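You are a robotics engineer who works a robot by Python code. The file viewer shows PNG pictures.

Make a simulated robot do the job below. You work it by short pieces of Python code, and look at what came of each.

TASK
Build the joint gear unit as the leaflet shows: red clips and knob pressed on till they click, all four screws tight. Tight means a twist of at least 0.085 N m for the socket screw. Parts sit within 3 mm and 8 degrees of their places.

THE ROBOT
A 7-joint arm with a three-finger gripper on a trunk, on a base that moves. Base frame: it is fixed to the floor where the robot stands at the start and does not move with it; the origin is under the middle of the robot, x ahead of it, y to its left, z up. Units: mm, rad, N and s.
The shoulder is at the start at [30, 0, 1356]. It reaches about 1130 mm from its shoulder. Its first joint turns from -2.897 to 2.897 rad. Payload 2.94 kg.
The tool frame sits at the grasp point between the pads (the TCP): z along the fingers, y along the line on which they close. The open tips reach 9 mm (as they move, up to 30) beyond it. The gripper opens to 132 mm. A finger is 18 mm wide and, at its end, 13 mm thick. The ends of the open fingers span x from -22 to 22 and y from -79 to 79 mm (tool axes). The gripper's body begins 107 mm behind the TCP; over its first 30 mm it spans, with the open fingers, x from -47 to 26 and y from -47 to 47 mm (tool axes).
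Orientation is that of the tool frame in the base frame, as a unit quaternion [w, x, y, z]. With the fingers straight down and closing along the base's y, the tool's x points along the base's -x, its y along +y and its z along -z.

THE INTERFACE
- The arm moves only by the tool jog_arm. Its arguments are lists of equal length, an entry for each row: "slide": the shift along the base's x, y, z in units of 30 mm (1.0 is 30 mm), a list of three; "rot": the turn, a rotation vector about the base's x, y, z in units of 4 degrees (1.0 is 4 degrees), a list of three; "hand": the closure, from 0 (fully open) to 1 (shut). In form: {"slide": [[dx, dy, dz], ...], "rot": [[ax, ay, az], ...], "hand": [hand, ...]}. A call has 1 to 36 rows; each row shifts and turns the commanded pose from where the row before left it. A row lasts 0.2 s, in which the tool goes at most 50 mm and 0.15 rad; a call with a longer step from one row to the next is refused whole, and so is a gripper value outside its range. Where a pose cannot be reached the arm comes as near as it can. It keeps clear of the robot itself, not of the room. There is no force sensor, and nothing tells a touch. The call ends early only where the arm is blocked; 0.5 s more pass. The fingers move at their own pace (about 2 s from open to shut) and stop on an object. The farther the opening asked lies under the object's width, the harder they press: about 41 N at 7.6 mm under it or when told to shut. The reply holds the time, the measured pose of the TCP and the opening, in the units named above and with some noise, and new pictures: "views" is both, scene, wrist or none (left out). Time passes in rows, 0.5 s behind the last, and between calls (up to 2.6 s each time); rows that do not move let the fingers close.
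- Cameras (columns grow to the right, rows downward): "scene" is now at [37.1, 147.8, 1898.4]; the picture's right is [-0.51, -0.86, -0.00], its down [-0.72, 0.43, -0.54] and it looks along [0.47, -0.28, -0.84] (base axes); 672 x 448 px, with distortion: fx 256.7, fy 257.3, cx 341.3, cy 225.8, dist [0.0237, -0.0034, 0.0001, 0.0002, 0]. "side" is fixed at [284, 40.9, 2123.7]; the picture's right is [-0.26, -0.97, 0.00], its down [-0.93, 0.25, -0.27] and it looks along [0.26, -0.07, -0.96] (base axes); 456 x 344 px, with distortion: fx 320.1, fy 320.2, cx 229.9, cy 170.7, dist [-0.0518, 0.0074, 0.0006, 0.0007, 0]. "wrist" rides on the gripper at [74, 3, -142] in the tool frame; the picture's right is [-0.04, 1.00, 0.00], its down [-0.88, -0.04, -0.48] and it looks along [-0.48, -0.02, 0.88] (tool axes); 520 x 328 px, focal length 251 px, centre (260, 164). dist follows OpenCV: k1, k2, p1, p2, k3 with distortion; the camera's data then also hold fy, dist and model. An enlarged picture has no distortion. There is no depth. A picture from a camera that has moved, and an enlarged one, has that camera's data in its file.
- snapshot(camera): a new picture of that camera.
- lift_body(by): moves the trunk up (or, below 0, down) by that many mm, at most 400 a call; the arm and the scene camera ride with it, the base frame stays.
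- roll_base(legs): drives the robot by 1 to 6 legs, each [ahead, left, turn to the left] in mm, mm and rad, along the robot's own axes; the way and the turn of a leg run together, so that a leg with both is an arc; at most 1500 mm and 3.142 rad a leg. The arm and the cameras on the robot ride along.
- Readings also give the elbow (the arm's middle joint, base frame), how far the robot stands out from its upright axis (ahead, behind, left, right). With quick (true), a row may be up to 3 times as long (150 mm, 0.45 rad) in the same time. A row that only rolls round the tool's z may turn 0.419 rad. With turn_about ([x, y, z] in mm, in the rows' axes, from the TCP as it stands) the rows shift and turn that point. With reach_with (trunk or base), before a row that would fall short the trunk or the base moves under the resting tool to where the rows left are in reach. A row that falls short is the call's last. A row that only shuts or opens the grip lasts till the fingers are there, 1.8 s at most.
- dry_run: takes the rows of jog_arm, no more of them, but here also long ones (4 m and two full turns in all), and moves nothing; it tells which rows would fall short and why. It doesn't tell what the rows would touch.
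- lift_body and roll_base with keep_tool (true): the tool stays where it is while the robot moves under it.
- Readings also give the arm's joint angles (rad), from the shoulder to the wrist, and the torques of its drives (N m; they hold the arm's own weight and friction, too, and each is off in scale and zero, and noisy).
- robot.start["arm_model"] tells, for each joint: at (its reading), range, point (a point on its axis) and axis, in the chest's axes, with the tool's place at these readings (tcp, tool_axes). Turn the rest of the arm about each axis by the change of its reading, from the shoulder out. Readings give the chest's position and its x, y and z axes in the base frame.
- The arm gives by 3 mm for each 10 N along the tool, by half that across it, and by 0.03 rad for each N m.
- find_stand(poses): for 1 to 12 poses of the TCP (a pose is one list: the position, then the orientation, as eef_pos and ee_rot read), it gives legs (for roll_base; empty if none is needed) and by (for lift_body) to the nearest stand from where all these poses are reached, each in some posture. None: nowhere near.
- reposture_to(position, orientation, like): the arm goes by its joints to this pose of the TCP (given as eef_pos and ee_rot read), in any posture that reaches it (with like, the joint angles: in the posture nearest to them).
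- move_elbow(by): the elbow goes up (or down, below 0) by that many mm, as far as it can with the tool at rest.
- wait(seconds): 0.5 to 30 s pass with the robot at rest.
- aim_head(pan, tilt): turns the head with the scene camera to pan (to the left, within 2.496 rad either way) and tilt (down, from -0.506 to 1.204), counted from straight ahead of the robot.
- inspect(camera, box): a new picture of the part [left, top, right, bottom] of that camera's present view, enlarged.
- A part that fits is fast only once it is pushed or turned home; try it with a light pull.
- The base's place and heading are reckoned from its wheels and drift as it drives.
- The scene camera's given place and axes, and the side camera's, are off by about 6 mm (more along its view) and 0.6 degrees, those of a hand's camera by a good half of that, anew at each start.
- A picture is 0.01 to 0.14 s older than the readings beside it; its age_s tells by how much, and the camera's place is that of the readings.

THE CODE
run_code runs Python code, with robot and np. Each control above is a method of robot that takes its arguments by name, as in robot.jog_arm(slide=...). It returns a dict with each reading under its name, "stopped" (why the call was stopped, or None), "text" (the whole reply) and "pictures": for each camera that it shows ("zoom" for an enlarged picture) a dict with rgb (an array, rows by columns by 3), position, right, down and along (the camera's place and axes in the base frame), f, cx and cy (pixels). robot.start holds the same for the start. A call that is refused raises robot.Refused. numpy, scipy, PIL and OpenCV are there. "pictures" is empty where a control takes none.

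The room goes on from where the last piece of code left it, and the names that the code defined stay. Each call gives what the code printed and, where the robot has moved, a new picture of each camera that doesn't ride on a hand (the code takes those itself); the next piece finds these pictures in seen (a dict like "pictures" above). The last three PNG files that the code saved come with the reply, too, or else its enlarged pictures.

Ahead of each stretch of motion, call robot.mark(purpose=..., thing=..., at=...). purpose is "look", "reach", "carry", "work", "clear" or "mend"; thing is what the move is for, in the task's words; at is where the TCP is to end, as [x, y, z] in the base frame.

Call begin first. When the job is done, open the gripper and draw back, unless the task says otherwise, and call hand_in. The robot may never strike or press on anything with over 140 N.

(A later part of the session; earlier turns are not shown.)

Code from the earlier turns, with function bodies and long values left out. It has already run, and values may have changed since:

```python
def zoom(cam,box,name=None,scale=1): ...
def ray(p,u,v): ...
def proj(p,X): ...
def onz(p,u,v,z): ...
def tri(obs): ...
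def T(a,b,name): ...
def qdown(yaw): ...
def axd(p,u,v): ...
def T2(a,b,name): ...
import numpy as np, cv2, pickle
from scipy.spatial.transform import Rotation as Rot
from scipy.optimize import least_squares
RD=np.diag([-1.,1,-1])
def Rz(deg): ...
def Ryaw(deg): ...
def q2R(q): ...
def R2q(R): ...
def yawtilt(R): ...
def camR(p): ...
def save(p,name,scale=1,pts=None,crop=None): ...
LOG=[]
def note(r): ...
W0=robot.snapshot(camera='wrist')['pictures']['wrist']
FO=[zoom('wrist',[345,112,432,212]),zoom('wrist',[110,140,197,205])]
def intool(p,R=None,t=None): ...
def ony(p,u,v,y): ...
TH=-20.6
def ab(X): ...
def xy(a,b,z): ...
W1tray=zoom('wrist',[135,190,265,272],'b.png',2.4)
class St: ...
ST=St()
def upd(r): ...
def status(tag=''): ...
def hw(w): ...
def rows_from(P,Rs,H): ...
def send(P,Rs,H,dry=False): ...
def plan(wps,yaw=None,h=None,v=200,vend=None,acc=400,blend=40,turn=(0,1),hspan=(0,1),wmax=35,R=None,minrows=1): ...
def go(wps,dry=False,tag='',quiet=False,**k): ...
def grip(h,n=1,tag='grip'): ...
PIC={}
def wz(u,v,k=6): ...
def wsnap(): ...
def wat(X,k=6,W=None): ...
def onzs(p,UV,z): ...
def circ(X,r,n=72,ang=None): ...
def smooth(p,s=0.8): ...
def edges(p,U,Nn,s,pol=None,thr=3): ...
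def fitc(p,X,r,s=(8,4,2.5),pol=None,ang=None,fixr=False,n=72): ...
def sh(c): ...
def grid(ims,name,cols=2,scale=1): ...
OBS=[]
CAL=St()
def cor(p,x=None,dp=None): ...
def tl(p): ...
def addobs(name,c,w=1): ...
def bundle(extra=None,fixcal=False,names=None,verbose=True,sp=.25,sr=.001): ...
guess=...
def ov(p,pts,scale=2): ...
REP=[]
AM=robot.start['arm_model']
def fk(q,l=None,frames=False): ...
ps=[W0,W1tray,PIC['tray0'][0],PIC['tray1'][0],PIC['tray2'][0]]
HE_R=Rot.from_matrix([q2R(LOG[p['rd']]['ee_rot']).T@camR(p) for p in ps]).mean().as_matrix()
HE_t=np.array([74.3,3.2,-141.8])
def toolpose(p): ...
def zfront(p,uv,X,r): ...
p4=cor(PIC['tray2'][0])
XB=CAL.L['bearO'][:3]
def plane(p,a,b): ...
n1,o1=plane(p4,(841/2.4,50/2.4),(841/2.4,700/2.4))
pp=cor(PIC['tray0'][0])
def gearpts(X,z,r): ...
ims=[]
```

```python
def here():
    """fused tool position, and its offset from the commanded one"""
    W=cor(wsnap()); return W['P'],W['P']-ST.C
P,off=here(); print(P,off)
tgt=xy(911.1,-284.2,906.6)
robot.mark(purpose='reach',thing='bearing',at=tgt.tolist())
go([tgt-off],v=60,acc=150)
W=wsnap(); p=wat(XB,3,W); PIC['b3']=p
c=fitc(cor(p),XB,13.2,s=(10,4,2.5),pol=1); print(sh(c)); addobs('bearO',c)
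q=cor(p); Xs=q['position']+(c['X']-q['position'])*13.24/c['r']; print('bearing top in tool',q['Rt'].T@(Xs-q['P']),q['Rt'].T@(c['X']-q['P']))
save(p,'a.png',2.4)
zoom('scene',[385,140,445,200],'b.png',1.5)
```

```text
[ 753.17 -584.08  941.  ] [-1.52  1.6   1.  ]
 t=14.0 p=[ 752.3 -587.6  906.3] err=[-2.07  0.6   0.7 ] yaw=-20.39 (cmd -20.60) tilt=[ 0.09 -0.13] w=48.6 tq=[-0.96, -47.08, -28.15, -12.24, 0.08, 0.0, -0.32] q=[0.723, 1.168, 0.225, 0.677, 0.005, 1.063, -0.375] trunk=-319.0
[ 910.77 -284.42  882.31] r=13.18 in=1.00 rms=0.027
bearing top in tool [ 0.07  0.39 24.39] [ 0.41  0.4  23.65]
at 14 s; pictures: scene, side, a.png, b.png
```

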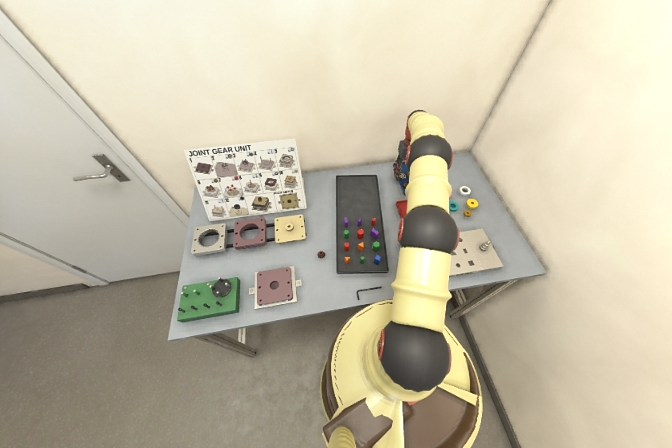

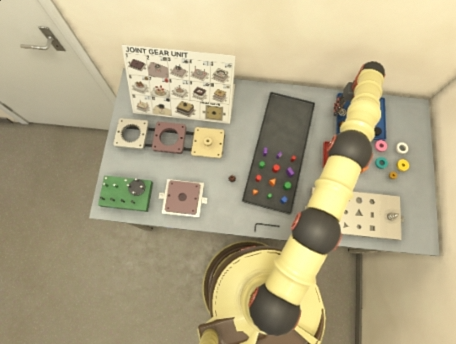

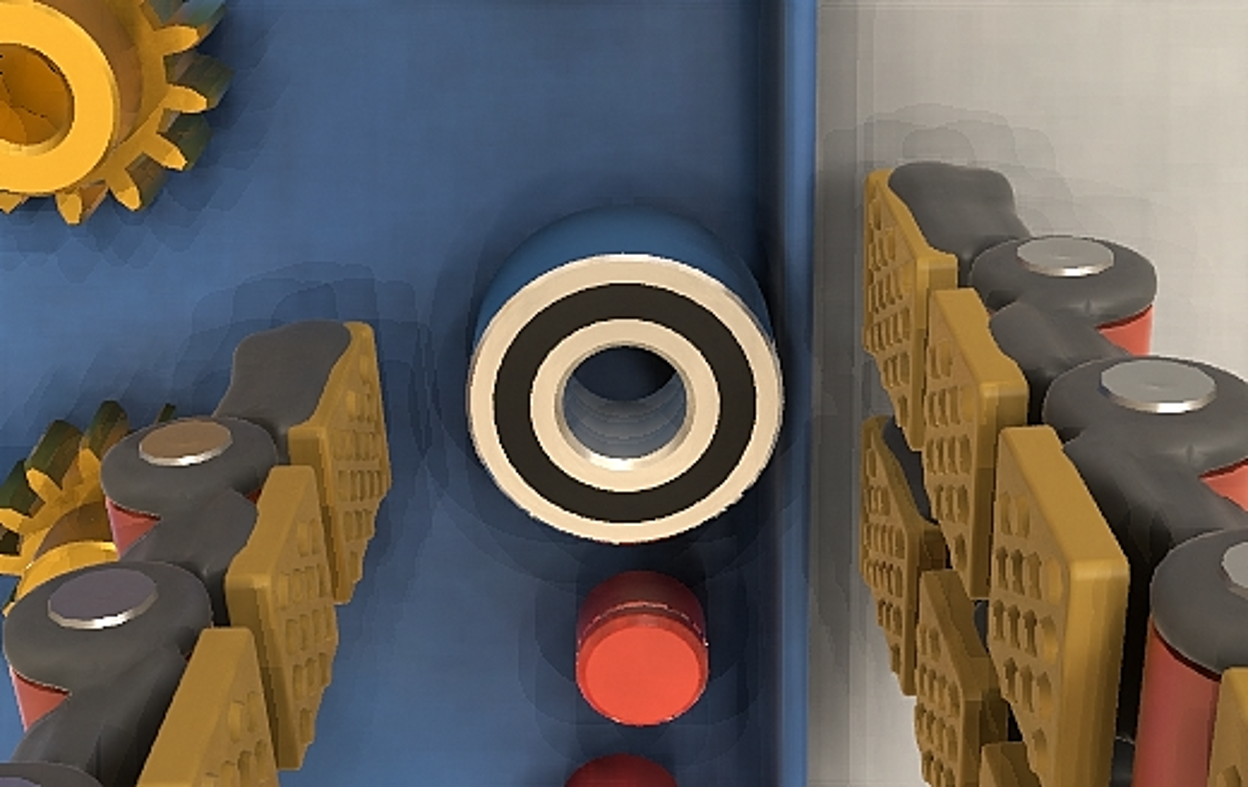

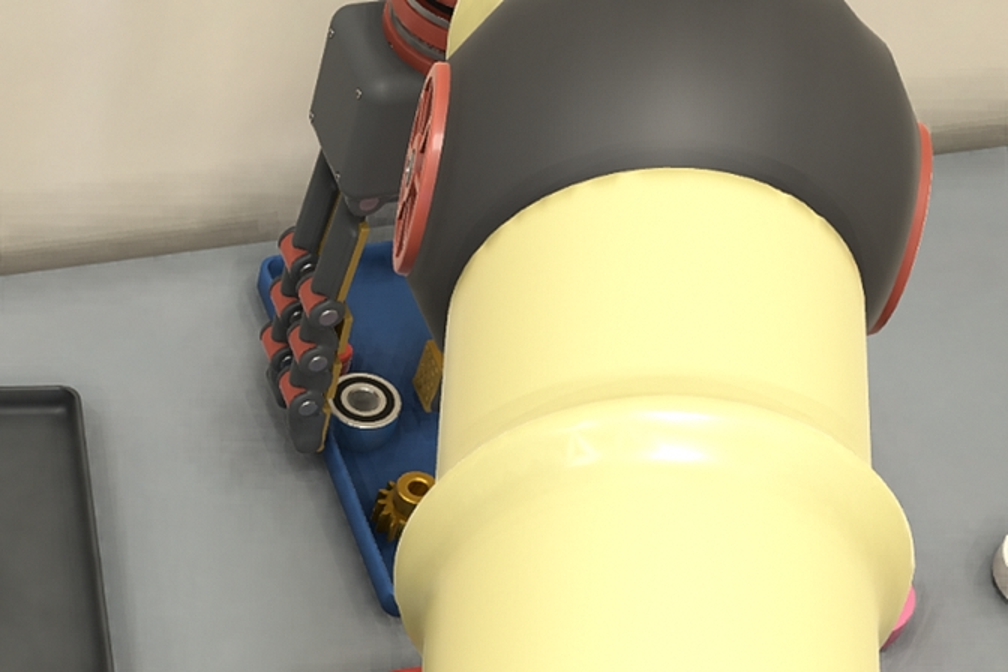

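```python
grip(hw(26))
p=wat(XB,3); PIC['b4']=p
def held(p,z,r,**k):
    """circle on a held thing, in the tool frame (z along the fingers); returns the fit made in an upright copy of that frame"""
    q=tl(p); q=dict(q)
    for key in ('position','right','down','along'): q[key]=RD@q[key]
    X0=k.pop('xy',(0,0)); rt=k.pop('rtrue',None)
    c=fitc(q,RD@np.array([X0[0],X0[1],z]),r,**k)
    if c is None: return None
    c['T']=RD@c['X']
    if rt: c['Ts']=RD@(q['position']+(c['X']-q['position'])*rt/c['r'])
    return c
c=held(p,24.2,13.2,s=(10,4,2.5),pol=1,rtrue=13.24); print(c['T'],c['Ts'],c['r'],c['frac'])
save(p,'a.png',2.4)
```

```text
grip t=15.6 p=[ 752.2 -588.1  906.2] err=[-2.17  0.1   0.6 ] yaw=-20.39 (cmd -20.60) tilt=[ 0.09 -0.13] w=30.9 tq=[-0.82, -45.74, -27.83, -12.04, -0.01, -0.05, -0.27] q=[0.724, 1.173, 0.222, 0.672, 0.005, 1.07, -0.377] trunk=-319.0
[-0.02  0.58 24.2 ] [ 0.    0.58 24.15] 13.243599037103271 1.0
at 16 s; pictures: scene, side, a.png
```

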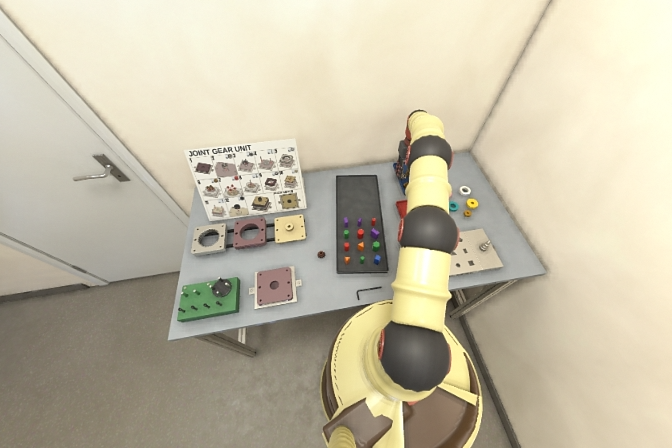

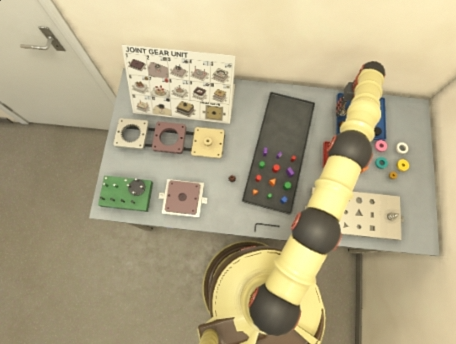

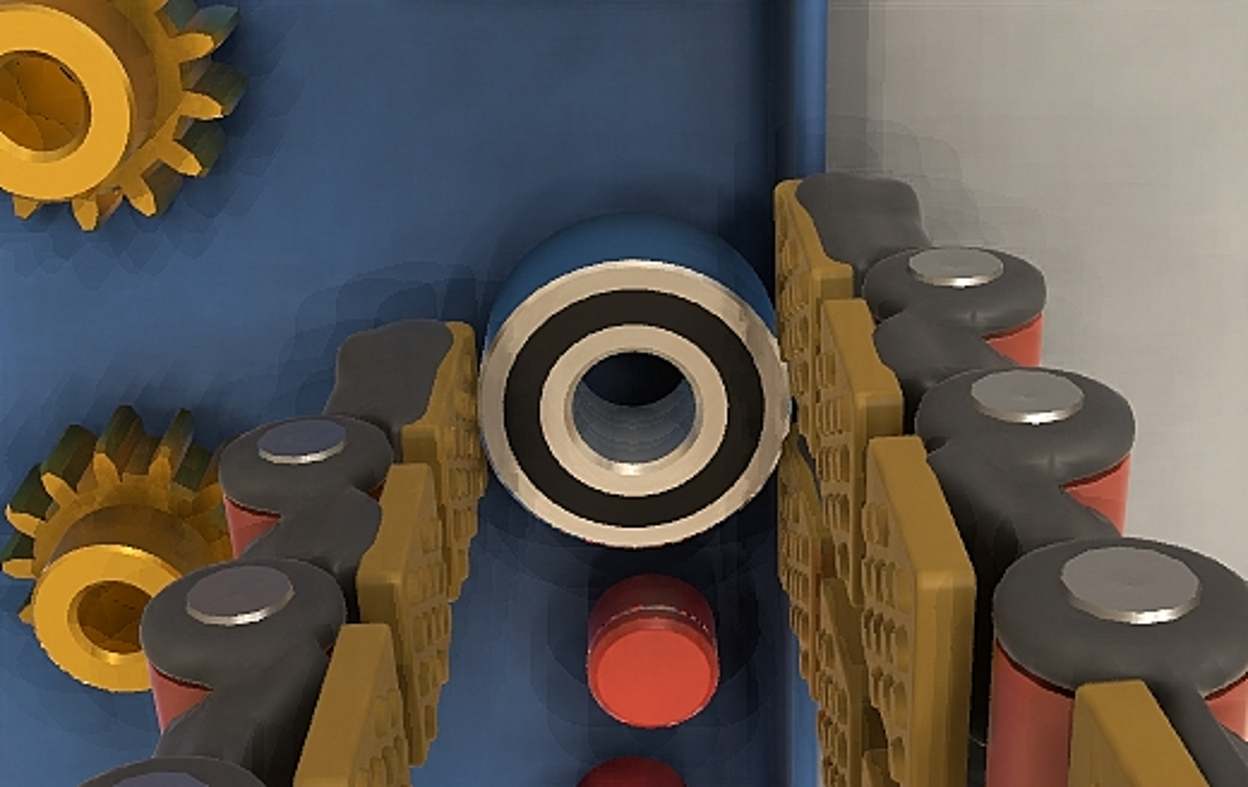

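```python
tgt=xy(455,340,1000)
robot.mark(purpose='carry',thing='bearing',at=xy(480,340,920).tolist())
go([ST.C+[0,0,95],tgt],v=230,acc=350,blend=70)
W=wsnap(); PIC['base0W']=W; save(W,'a.png',2)
p=wat(ST.p+[0,0,-24],3,W); c=held(p,24.2,13.2,s=(10,4,2.5),pol=1,rtrue=13.24); print(c['T'],c['Ts'],c['r'],c['frac'])
PIC['base0']=[wat(xy(a,b,885),k,W) for a,b,k in [(480,340,2),(445,295,5),(445,385,5),(505,295,5),(505,385,5)]]
save(PIC['base0'][0],'b.png',2.4)
```

```text
t=21.2 p=[ 546.1  160.5 1000.1] err=[0.57 2.33 0.1 ] yaw=-20.39 (cmd -20.60) tilt=[ 0.11 -0.02] w=30.9 tq=[-0.33, -23.69, -21.5, -7.55, 0.08, 0.15, -0.26] q=[-0.459, 0.089, 0.689, 1.84, 0.005, 0.518, 0.805] trunk=-319.0
[-0.07  0.57 24.2 ] [-0.06  0.57 24.19] 13.240937205475037 1.0
at 21 s; pictures: scene, side, a.png, b.png
```

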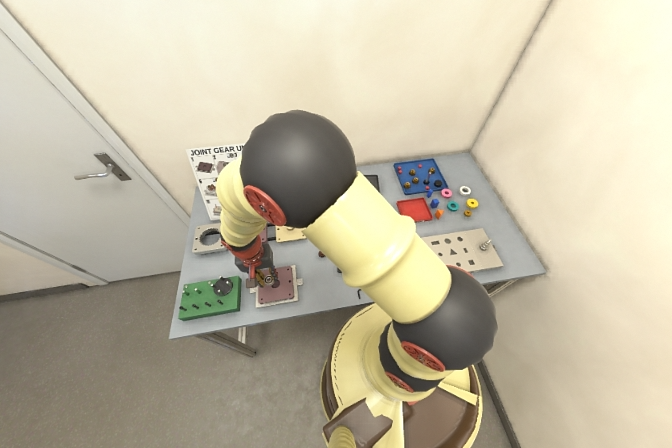

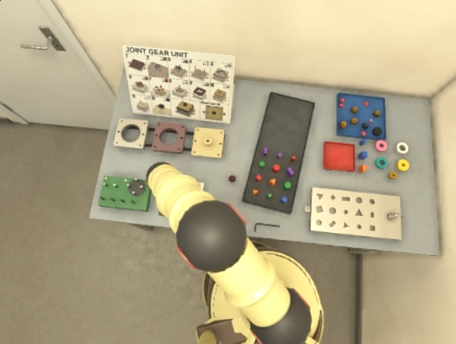

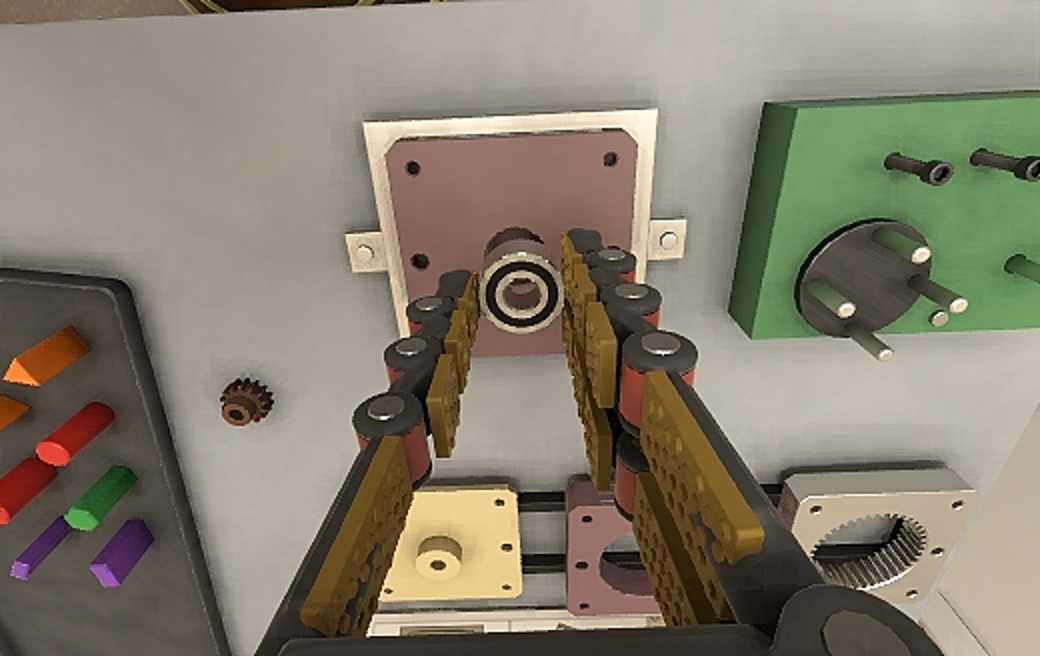

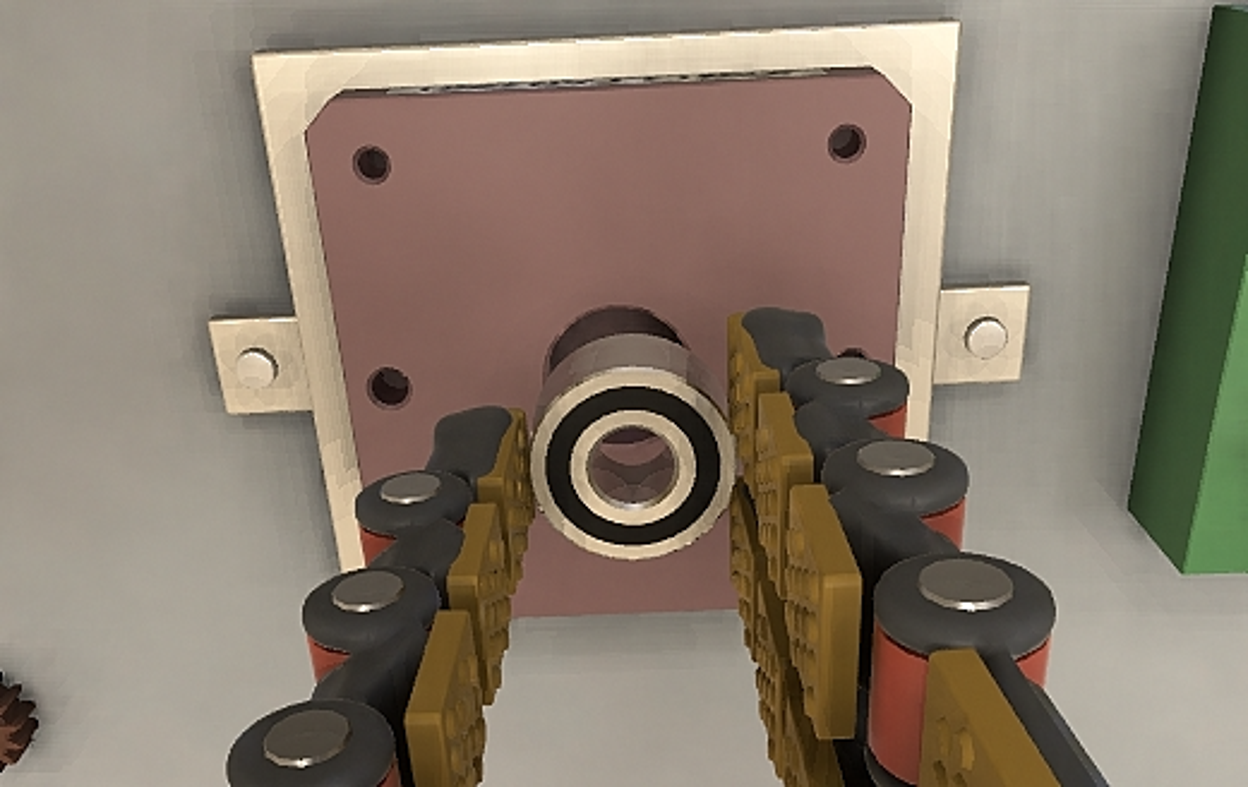

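```python
W=PIC['base0W']
PIC['green0']=[wz(455,90,4),wz(440,145,4)]
PIC['plates0']=[wz(222,275,5),wz(305,275,5),wz(440,270,4)]
PIC['base0']+=[wz(183,126,6),wz(334,119,6),wz(210,130,6),wz(257,125,6)]
q=cor(PIC['base0'][0])
for nm,uv,r in [('sNR',(371,164),4),('sNL',(846,143),4),('dR',(388,387),5)]:
    X=onz(q,uv[0]/2.4,uv[1]/2.4,885); print(nm,ab(X))
    for p in PIC['base0']:
        u,v=proj(cor(p),X)[0]
        if 20<u<500 and 20<v<310:
            print('   ',p['f'],sh(fitc(cor(p),X,r,s=(5,3,2.5),pol=1)))
grid([PIC['base0'][1],PIC['base0'][2],PIC['base0'][7],PIC['base0'][8]],'a.png',2,1.4)
grid(PIC['green0']+PIC['plates0'],'b.png',2,1.4)
```

```text
sNR [425.13 290.51 885.  ]
    501.5 [424.82 290.88 885.  ] r=3.29 in=0.85 rms=0.186
    1246.1 [425.28 290.5  885.  ] r=4.01 in=1.00 rms=0.017
sNL [425.37 388.69 885.  ]
    501.5 [424.79 388.34 885.  ] r=3.39 in=0.85 rms=0.198
    1246.1 [425.5  388.78 885.  ] r=4.00 in=1.00 rms=0.017
dR [473.96 287.22 885.  ]
    501.5 [473.57 287.48 885.  ] r=4.38 in=0.97 rms=0.105
    1253.7 [473.66 287.41 885.  ] r=4.51 in=0.67 rms=0.082
    1516.1 [474.02 287.01 885.  ] r=4.69 in=0.62 rms=0.081
    1516.1 [474.   287.02 885.  ] r=4.69 in=0.64 rms=0.086
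at 21 s; pictures: a.png, b.png
```

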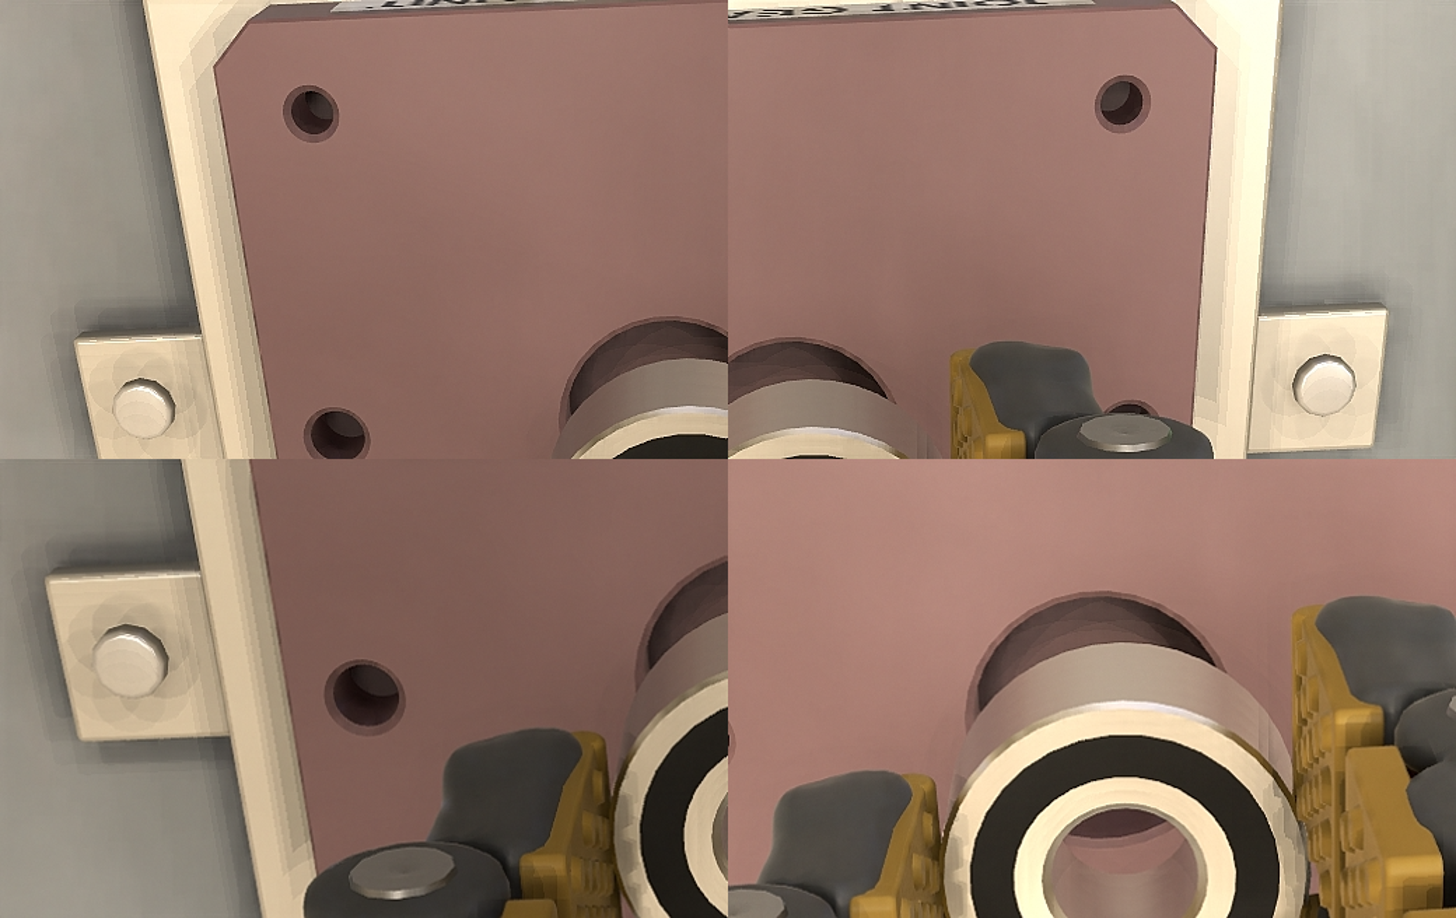

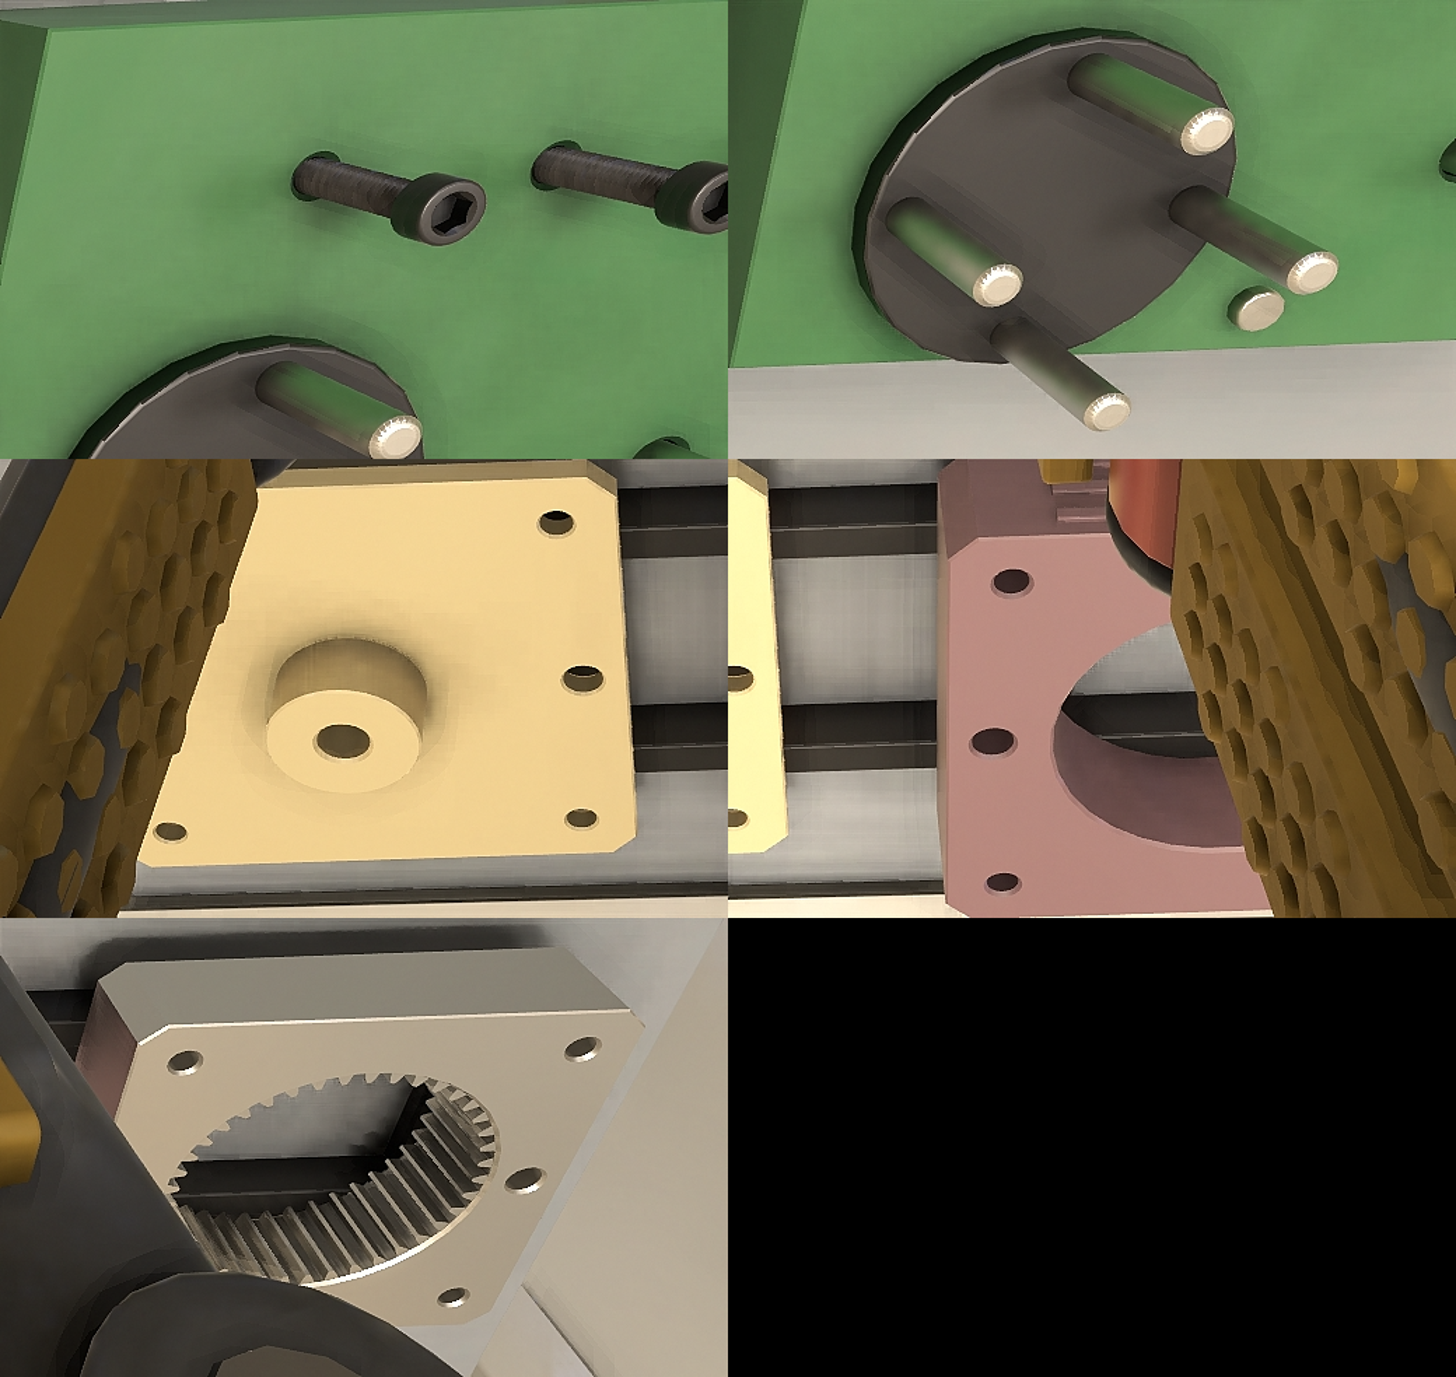

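```python
p=cor(PIC['base0'][1]); addobs('sNR',fitc(p,xy(425.3,290.5,885),4,s=(2.5,2),pol=1))
p=cor(PIC['base0'][2]); addobs('sNL',fitc(p,xy(425.5,388.8,885),4,s=(2.5,2),pol=1))
p=cor(PIC['base0'][7]); c=fitc(p,xy(474.2,286.9,885),4.95,s=(2,1.5),pol=1); print(sh(c)); addobs('dR',c)
p=cor(PIC['base0'][8]); c=fitc(p,xy(474.5,339.5,885),17,s=(3,2),pol=1,ang=np.linspace(110,210,40)); print(sh(c))
P,off=here(); print(off)
tgt=xy(474.5,339.0,937)
go([tgt-off+[0,0,25],tgt-off],v=120,acc=300)
W=wsnap(); save(W,'a.png',2); PIC['base1W']=W
PIC['base1']=[wat(xy(a,b,885),k,W) for a,b,k in [(425.3,290.5,6),(425.5,388.8,6),(474.2,287,6),(470,339.5,4)]]
grid(PIC['base1'],'b.png',2,1.4)
```

```text
[474.31 286.94 885.  ] r=4.84 in=0.54 rms=0.066
[472.83 339.01 885.  ] r=15.60 in=0.68 rms=0.075
[0.8  2.11 0.55]
 t=22.6 p=[561.7 146.6 937.3] err=[-0.94 -1.66  0.85] yaw=-20.39 (cmd -20.60) tilt=[ 0.11 -0.02] w=30.9 tq=[-1.02, -25.34, -21.49, -6.22, 0.0, 0.03, -0.29] q=[-0.419, 0.209, 0.747, 1.77, 0.005, 0.407, 0.764] trunk=-319.0
at 23 s; pictures: scene, side, a.png, b.png
```

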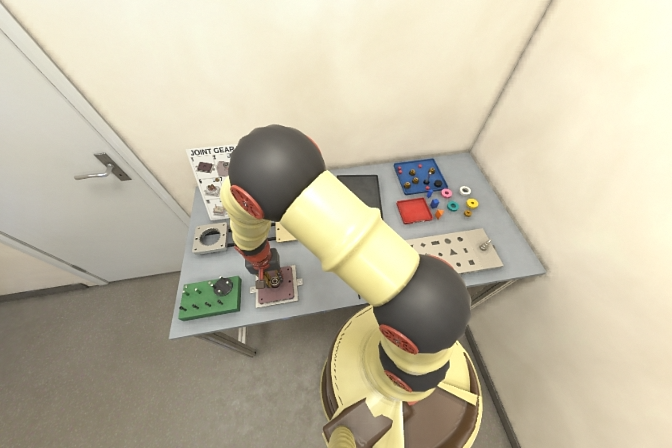

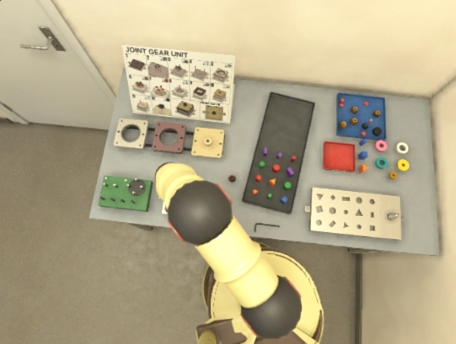

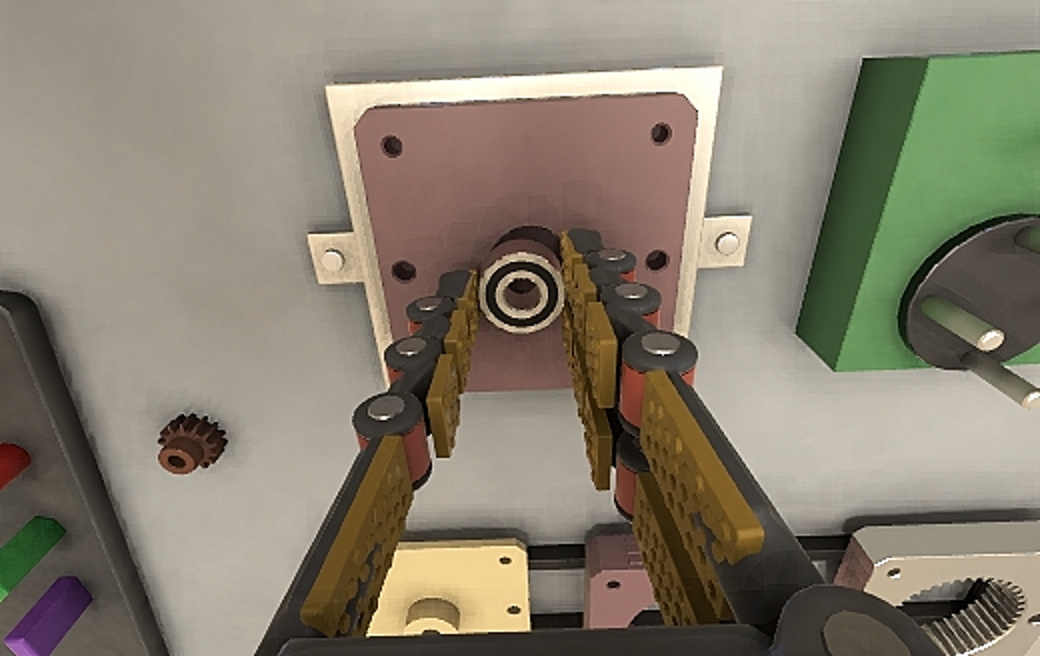

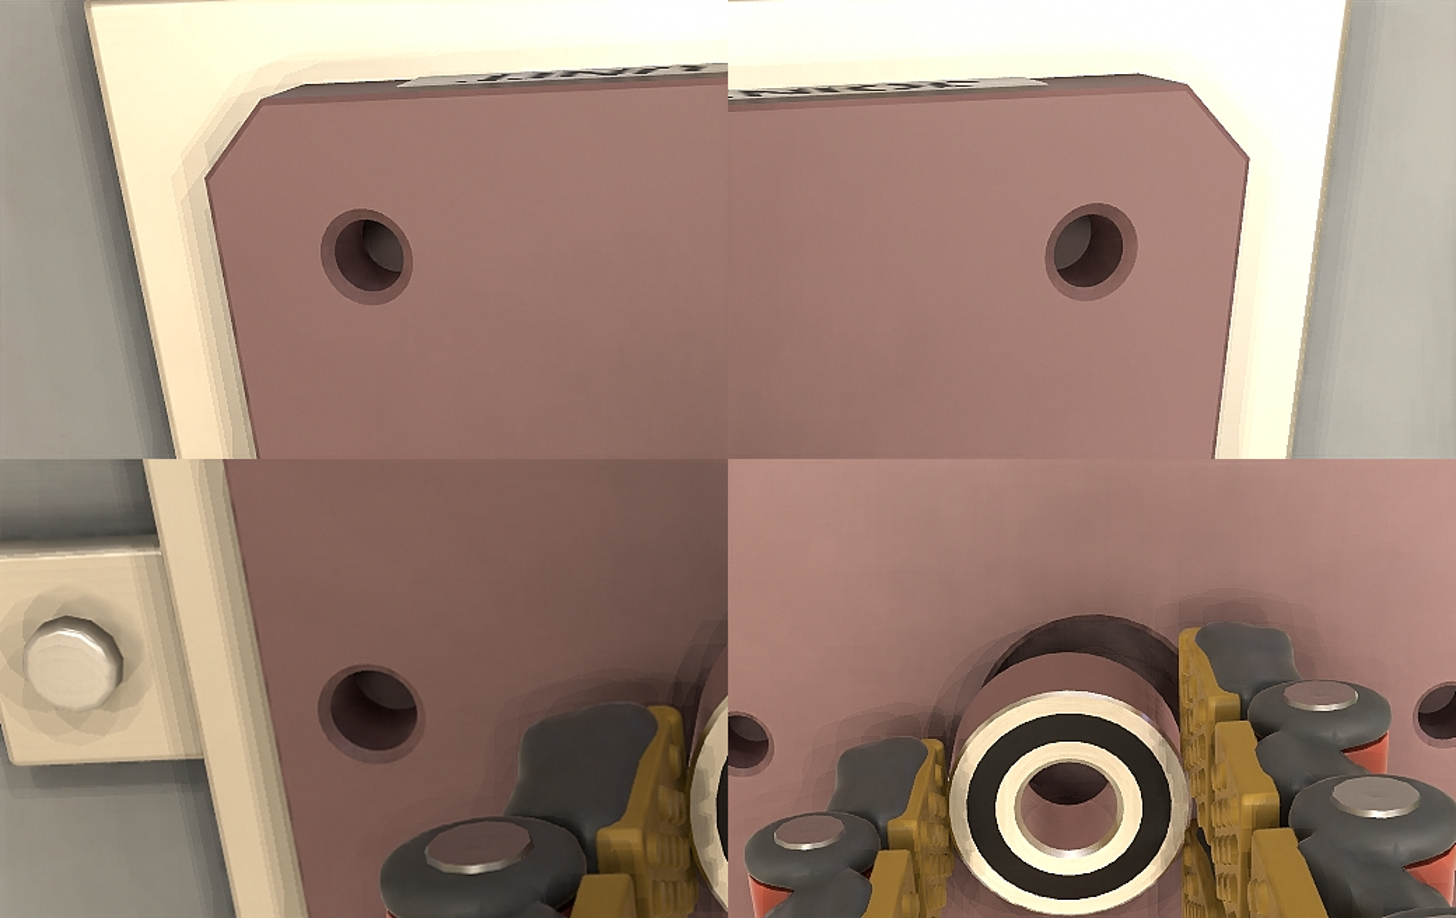

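```python
PIC['base1'].append(wat(xy(474.8,392,885),6,W))
def hole(p,X,ri,ch=1.0,s0=None,pol=1,show=None):
    """chamfered hole: inner rim first, then the outer one"""
    q=cor(p); sc=q['f']/np.linalg.norm(X-q['position'])
    ci=fitc(q,X-[0,0,ch],ri,s=(s0 or max(5,sc*2.2),max(3,sc*.5),2.5),pol=pol)
    if ci is None: return None,None
    co=fitc(q,ci['X']+[0,0,ch],ci['r']+ch,s=(max(2,sc*.4),max(1.8,sc*.3)),pol=pol)
    return ci,co
OBS[:]=[o for o in OBS if o[0] not in('sNR','sNL','dR')]
for n in('sNR','sNL','dR'): CAL.L.pop(n,None)
ims=[]
for n,X,ri,ps in [('sNR',xy(425.3,290.5,885),3,[PIC['base0'][1],PIC['base1'][0]]),('sNL',xy(425.5,388.8,885),3,[PIC['base0'][2],PIC['base1'][1]]),('dR',xy(474.2,287,885),4,[PIC['base0'][7],PIC['base1'][2]]),('dL',xy(474.8,392,885),4,[PIC['base1'][4]])]:
    for p in ps:
        ci,co=hole(p,X,ri); print(n,p['rd'],sh(ci),'|',sh(co))
        u,v=ci['uv']*3; ims.append(ov(p,[(ci['E'],'lime'),(co['E'],'cyan')],3).crop((u-150,v-150,u+150,v+150)))
grid(ims,'a.png',4)
```

```text
sNR 11 [424.85 290.65 884.  ] r=3.38 in=0.67 rms=0.093 | [425.28 290.5  885.  ] r=4.01 in=1.00 rms=0.017
sNR 12 [425.26 290.17 884.  ] r=3.01 in=1.00 rms=0.012 | [425.27 290.18 885.  ] r=4.03 in=1.00 rms=0.010
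sNL 11 [425.09 388.59 884.  ] r=3.38 in=0.64 rms=0.082 | [425.5  388.78 885.  ] r=4.00 in=1.00 rms=0.017
sNL 12 [425.13 388.52 884.  ] r=3.38 in=0.56 rms=0.058 | [425.52 388.73 885.  ] r=4.02 in=1.00 rms=0.011
dR 11 [474.49 287.37 884.  ] r=4.20 in=1.00 rms=0.016 | [474.48 287.37 885.  ] r=5.22 in=1.00 rms=0.013
dR 12 [474.57 287.02 884.  ] r=4.22 in=1.00 rms=0.013 | [474.57 287.02 885.  ] r=5.24 in=1.00 rms=0.012
dL 12 [474.73 391.57 884.  ] r=4.21 in=1.00 rms=0.013 | [474.74 391.57 885.  ] r=5.22 in=1.00 rms=0.016
at 23 s; pictures: a.png
```

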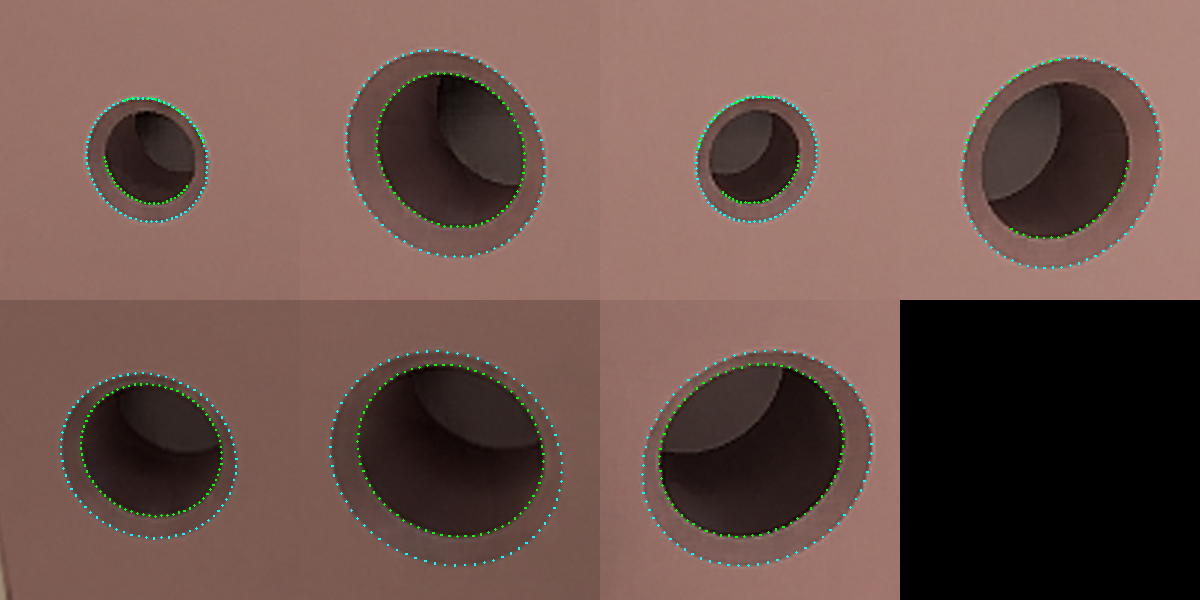

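```python
lib5 = r'''
def pnp(pairs,F0,st=.0025,sz=None,verbose=True):
    """frame (origin, R) of a level body from (local point, fitted circle) pairs of one stop"""
    O0,y0=F0
    def fr(x): return O0+x[:3], Rot.from_rotvec([x[4],x[5],0]).as_matrix()@Rz(y0+x[3])
    def f(x):
        O,R=fr(x); r=[(proj(c['p'],O+R@np.array(L,float))[0]-c['uv'])/.25 for L,c in pairs]
        return np.r_[np.concatenate(r),x[4:]/st,x[2]/(sz or 20),x[3]/10]
    o=least_squares(f,np.zeros(6),x_scale=[1,1,1,1,.01,.01]); O,R=fr(o.x)
    if verbose: print('frame',ab(O),'yaw %.2f'%(y0+o.x[3]),'tilt mrad',o.x[4:]*1000,'res px',np.abs(o.fun[:2*len(pairs)]).max().round(2)*.25)
    return O,y0+o.x[3],R
def loc(F,L): return F[0]+Rz(F[1])@np.array(L,float)
def toloc(F,X): return (F[2] if len(F)>2 else Rz(F[1])).T@(np.asarray(X)-F[0])
def hole(p,X,ro,pol=1,s0=None,ch=1.0):
    """chamfered hole, by its outer rim"""
    q=cor(p); sc=q['f']/np.linalg.norm(X-q['position']); best=None
    c0=fitc(q,X-[0,0,ch/2],ro-ch/2,s=(s0 or max(5,sc*2.5),max(3,sc*.9)),pol=pol)
    if c0 is None: return None
    for d in [(0,0),(.4,0),(-.4,0),(0,.4),(0,-.4),(.35,.35),(-.35,.35),(.35,-.35),(-.35,-.35)]:
        c=fitc(q,np.r_[c0['X'][:2]+d,X[2]],ro,s=(max(2,sc*.45),max(1.8,sc*.3),max(1.8,sc*.25)),pol=pol)
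        if c is None: continue
        c['sc']=c['frac']-abs(c['r']-ro)*1.0
        if best is None or c['sc']>best['sc']: best=c
        if best['sc']>.93: break
    return best
'''
open('lib5.py','w').write(lib5); exec(lib5)
BL={'sNR':((-49,-49,0),4),'sNL':((-49,49,0),4),'dR':((0,-52,0),5.2),'dL':((0,52,0),5.2),'sFR':((49,-49,0),4),'sFL':((49,49,0),4)}
A=(xy(474.6,339.3,886),TH-.1)
prs=[]
for n,p in [('sNR',PIC['base0'][1]),('sNL',PIC['base0'][2]),('dR',PIC['base0'][7])]:
    c=hole(p,loc(A,BL[n][0]),BL[n][1]); print(n,sh(c)); addobs(n,c); prs.append((BL[n][0],c))
pnp(prs,A)
prs=[]
for n,p in [('sNR',PIC['base1'][0]),('sNL',PIC['base1'][1]),('dR',PIC['base1'][2]),('dL',PIC['base1'][4])]:
    c=hole(p,loc(A,BL[n][0]),BL[n][1]); print(n,sh(c)); addobs(n,c); prs.append((BL[n][0],c))
F=pnp(prs,A); pnp(prs,A,st=.1)
p=PIC['base1'][3]; c=held(p,24.2,13.24,s=(6,3,2.5),pol=1,rtrue=13.24); print(c['T'],c['Ts'])
q=cor(p); print('bearing foot in base-plate frame',toloc(F,q['P']+q['Rt']@(c['Ts']+[0,0,16])), 'P-C',ab(q['P']-ST.C))
c=fitc(q,F[0],17.2,s=(3,2),pol=1,ang=np.linspace(115,205,40),fixr=True); print(sh(c))
ov(q,[(proj(q,circ(F[0],17.2)),'lime'),(proj(q,circ(F[0]-[0,0,1],16.2)),'cyan')],2.4).save('a.png')
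```

```text
sNR [425.1  290.71 886.  ] r=3.99 in=1.00 rms=0.017
sNL [425.32 388.61 886.  ] r=3.98 in=1.00 rms=0.017
dR [474.11 287.6  886.  ] r=5.20 in=1.00 rms=0.013
frame [474.26 339.56 885.84] yaw -20.72 tilt mrad [-0.6  -0.64] res px 0.125
sNR [425.13 290.42 886.  ] r=4.01 in=1.00 rms=0.010
sNL [425.38 388.47 886.  ] r=4.00 in=1.00 rms=0.011
dR [474.18 287.28 886.  ] r=5.22 in=1.00 rms=0.012
dL [474.35 391.3  886.  ] r=5.20 in=1.00 rms=0.016
frame [474.25 339.33 886.05] yaw -20.76 tilt mrad [-1.95  1.33] res px 0.1075
frame [474.25 339.34 886.05] yaw -20.77 tilt mrad [-3.13  2.15] res px 0.0425
[-0.08  0.61 24.2 ] [-0.04  0.61 24.11]
bearing foot in base-plate frame [ 0.2  -3.65 11.16] P-C [-0.08 -1.7   0.88]
[474.07 339.31 886.05] r=17.20 in=1.00 rms=0.036
at 23 s; pictures: a.png
```

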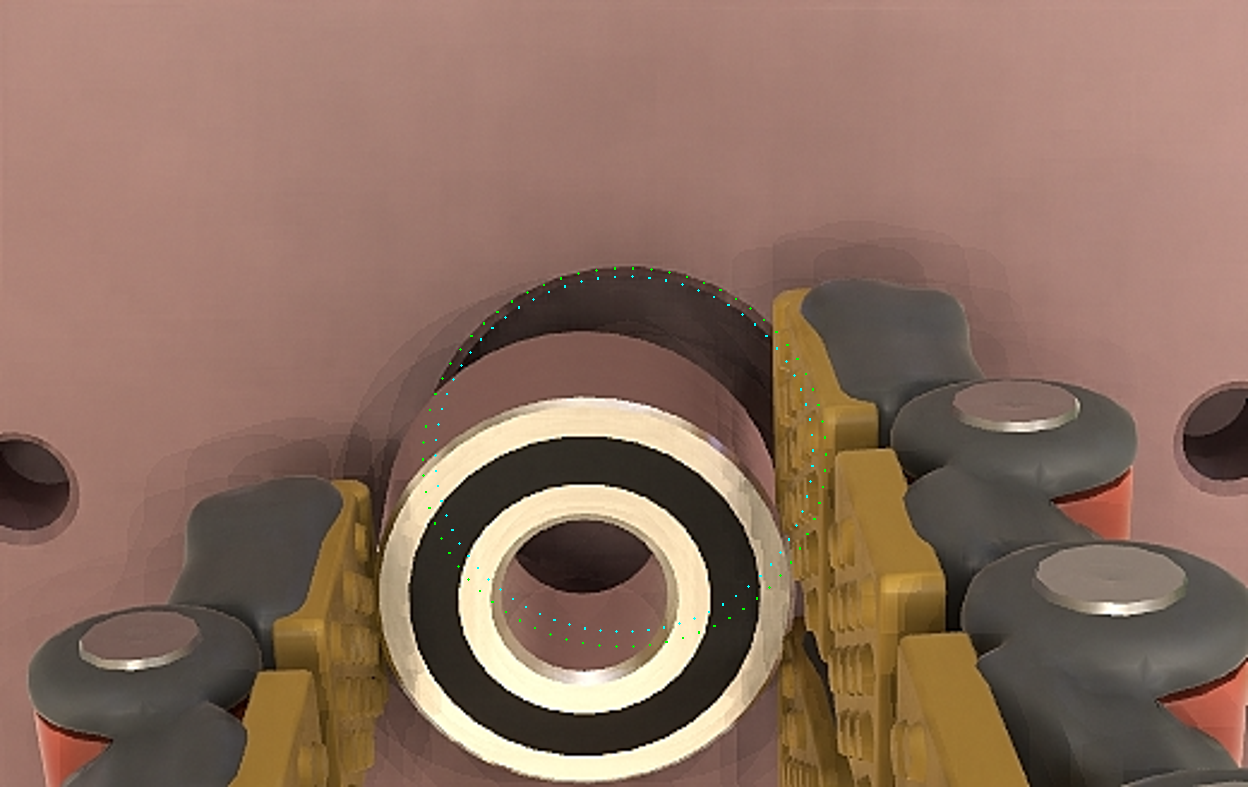

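```python
def see(F0,marks,k=6,show=None,verbose=True,add=False,**kw):
    """place of a plate from its holes, in the present stop's pictures"""
    W=cor(wsnap()); prs=[]; ims=[]
    for n,(L,ro) in marks.items():
        X=loc(F0,L); u,v=proj(W,X)[0]
        if not(8<u<512 and 8<v<320): continue
        p=wz(u,v,k); c=hole(p,X,ro,**kw)
        good=c is not None and c['frac']>.7 and abs(c['r']-ro)<.2
        if verbose and not(good and c['frac']>.9): print('  ',n,sh(c),'used' if good else 'dropped')
        if good:
            prs.append((L,c))
            if add: addobs(n,c)
        if c is not None:
            u,v=c['uv']*2; ims.append(ov(p,[(c['E'],'lime')],2).crop((u-130,v-130,u+130,v+130)))
    if show: grid(ims,show,4)
    F=pnp(prs,F0[:2],verbose=verbose); ST.W=W; ST.prs=prs
    return F
def sub(D,names): return {n:D[n] for n in names.split()}
def tool2(F,T): return toloc(F,ST.W['P']+ST.W['Rt']@np.array(T,float))
A=F[:2]; TB=c0=np.array([-0.04,0.61,24.15+16])
go([ST.C+xy(-0.2,3.65,-7)],v=20,acc=60)
F=see(A,sub(BL,'sNR sNL dR dL'),add=True); print(tool2(F,TB),'P-C',ab(ST.W['P']-ST.C))
```

```text
t=23.7 p=[561.8 152.2 930.1] err=[-1.93  0.45  0.65] yaw=-20.39 (cmd -20.60) tilt=[ 0.11 -0.02] w=30.9 tq=[-1.66, -26.74, -21.23, -6.23, 0.05, -0.08, -0.29] q=[-0.429, 0.225, 0.752, 1.759, 0.005, 0.398, 0.777] trunk=-319.0
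   dL [474.57 391.31 886.05] r=5.20 in=0.85 rms=0.029 used
frame [474.43 339.32 886.15] yaw -20.77 tilt mrad [-1.32  1.1 ] res px 0.0825
[-2.36  0.97  3.87] P-C [-2.26 -0.74  0.72]
at 24 s; pictures: scene, side, 130_zoom.png, 131_zoom.png, 132_zoom.png
```

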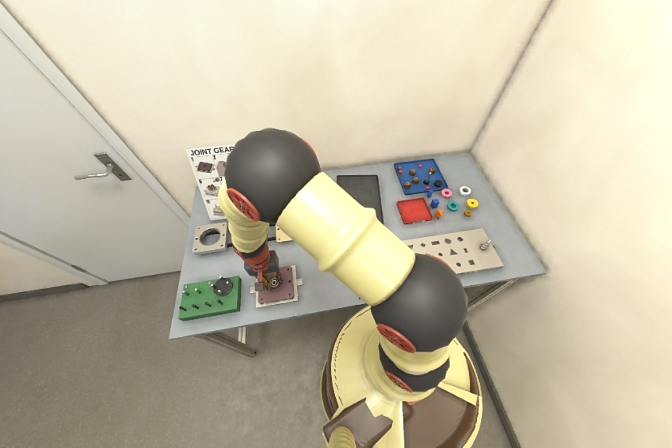

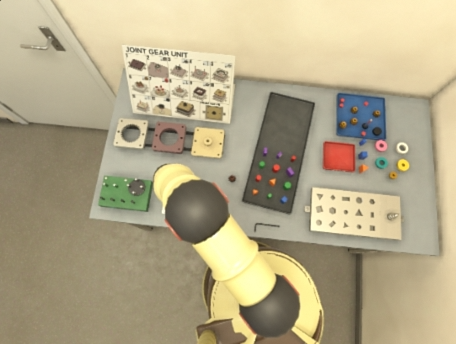

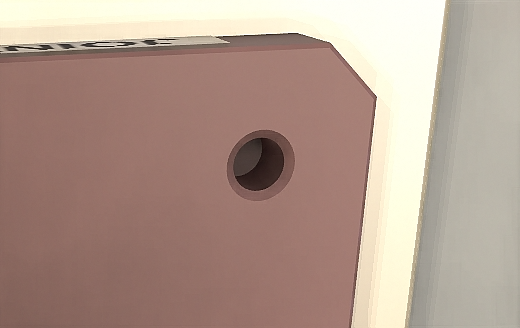

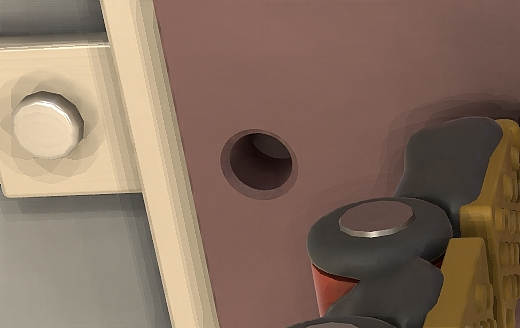

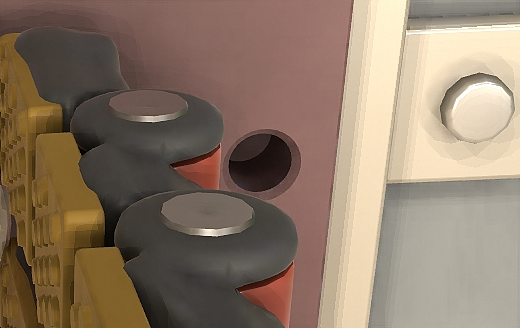

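```python
def rt(X=None):
    X=ST.C if X is None else X
    e=np.r_[X[:2]-np.array(ST.r['chest position'][:2])-[27,3],0]; e/=np.linalg.norm(e); return e,np.array([-e[1],e[0],0])
er,et=rt()
def chk(T,marks,F0=None,**k):
    global F
    F=see(F0 or A,marks,verbose=False,**k); d=tool2(F,T); D=Rz(F[1])@d; er,et=rt()
    print('part in plate frame',d,' radial %.2f tang %.2f'%(D@er,D@et),'| frame',ab(F[0]),'%.2f'%F[1],'| P-C r,t,z %.2f %.2f %.2f'%((ST.W['P']-ST.C)@er,(ST.W['P']-ST.C)@et,(ST.W['P']-ST.C)[2]))
    save(ST.W,'w.png',1)
    return d
chk(TB,sub(BL,'sNR sNL dR dL'))
go([ST.C+er*1.0-et*1.0],minrows=4)
d=chk(TB,sub(BL,'sNR sNL dR dL'))
```

```text
part in plate frame [-2.36  0.97  3.87]  radial -1.01 tang 2.34 | frame [474.43 339.31 886.15] -20.77 | P-C r,t,z -2.13 1.05 0.72
 t=24.8 p=[561.9 151.3 932.1] err=[-3.15  0.07  2.65] yaw=-20.39 (cmd -20.60) tilt=[ 0.11 -0.02] w=30.9 tq=[-0.26, -25.68, -21.27, -6.82, -0.01, 0.16, -0.21] q=[-0.426, 0.227, 0.75, 1.759, 0.007, 0.4, 0.77] trunk=-319.0
part in plate frame [-0.87  0.4   4.54]  radial -0.35 tang 0.90 | frame [474.02 339.91 886.58] -20.79 | P-C r,t,z -2.35 1.23 1.82
at 25 s; pictures: scene, side, w.png
```

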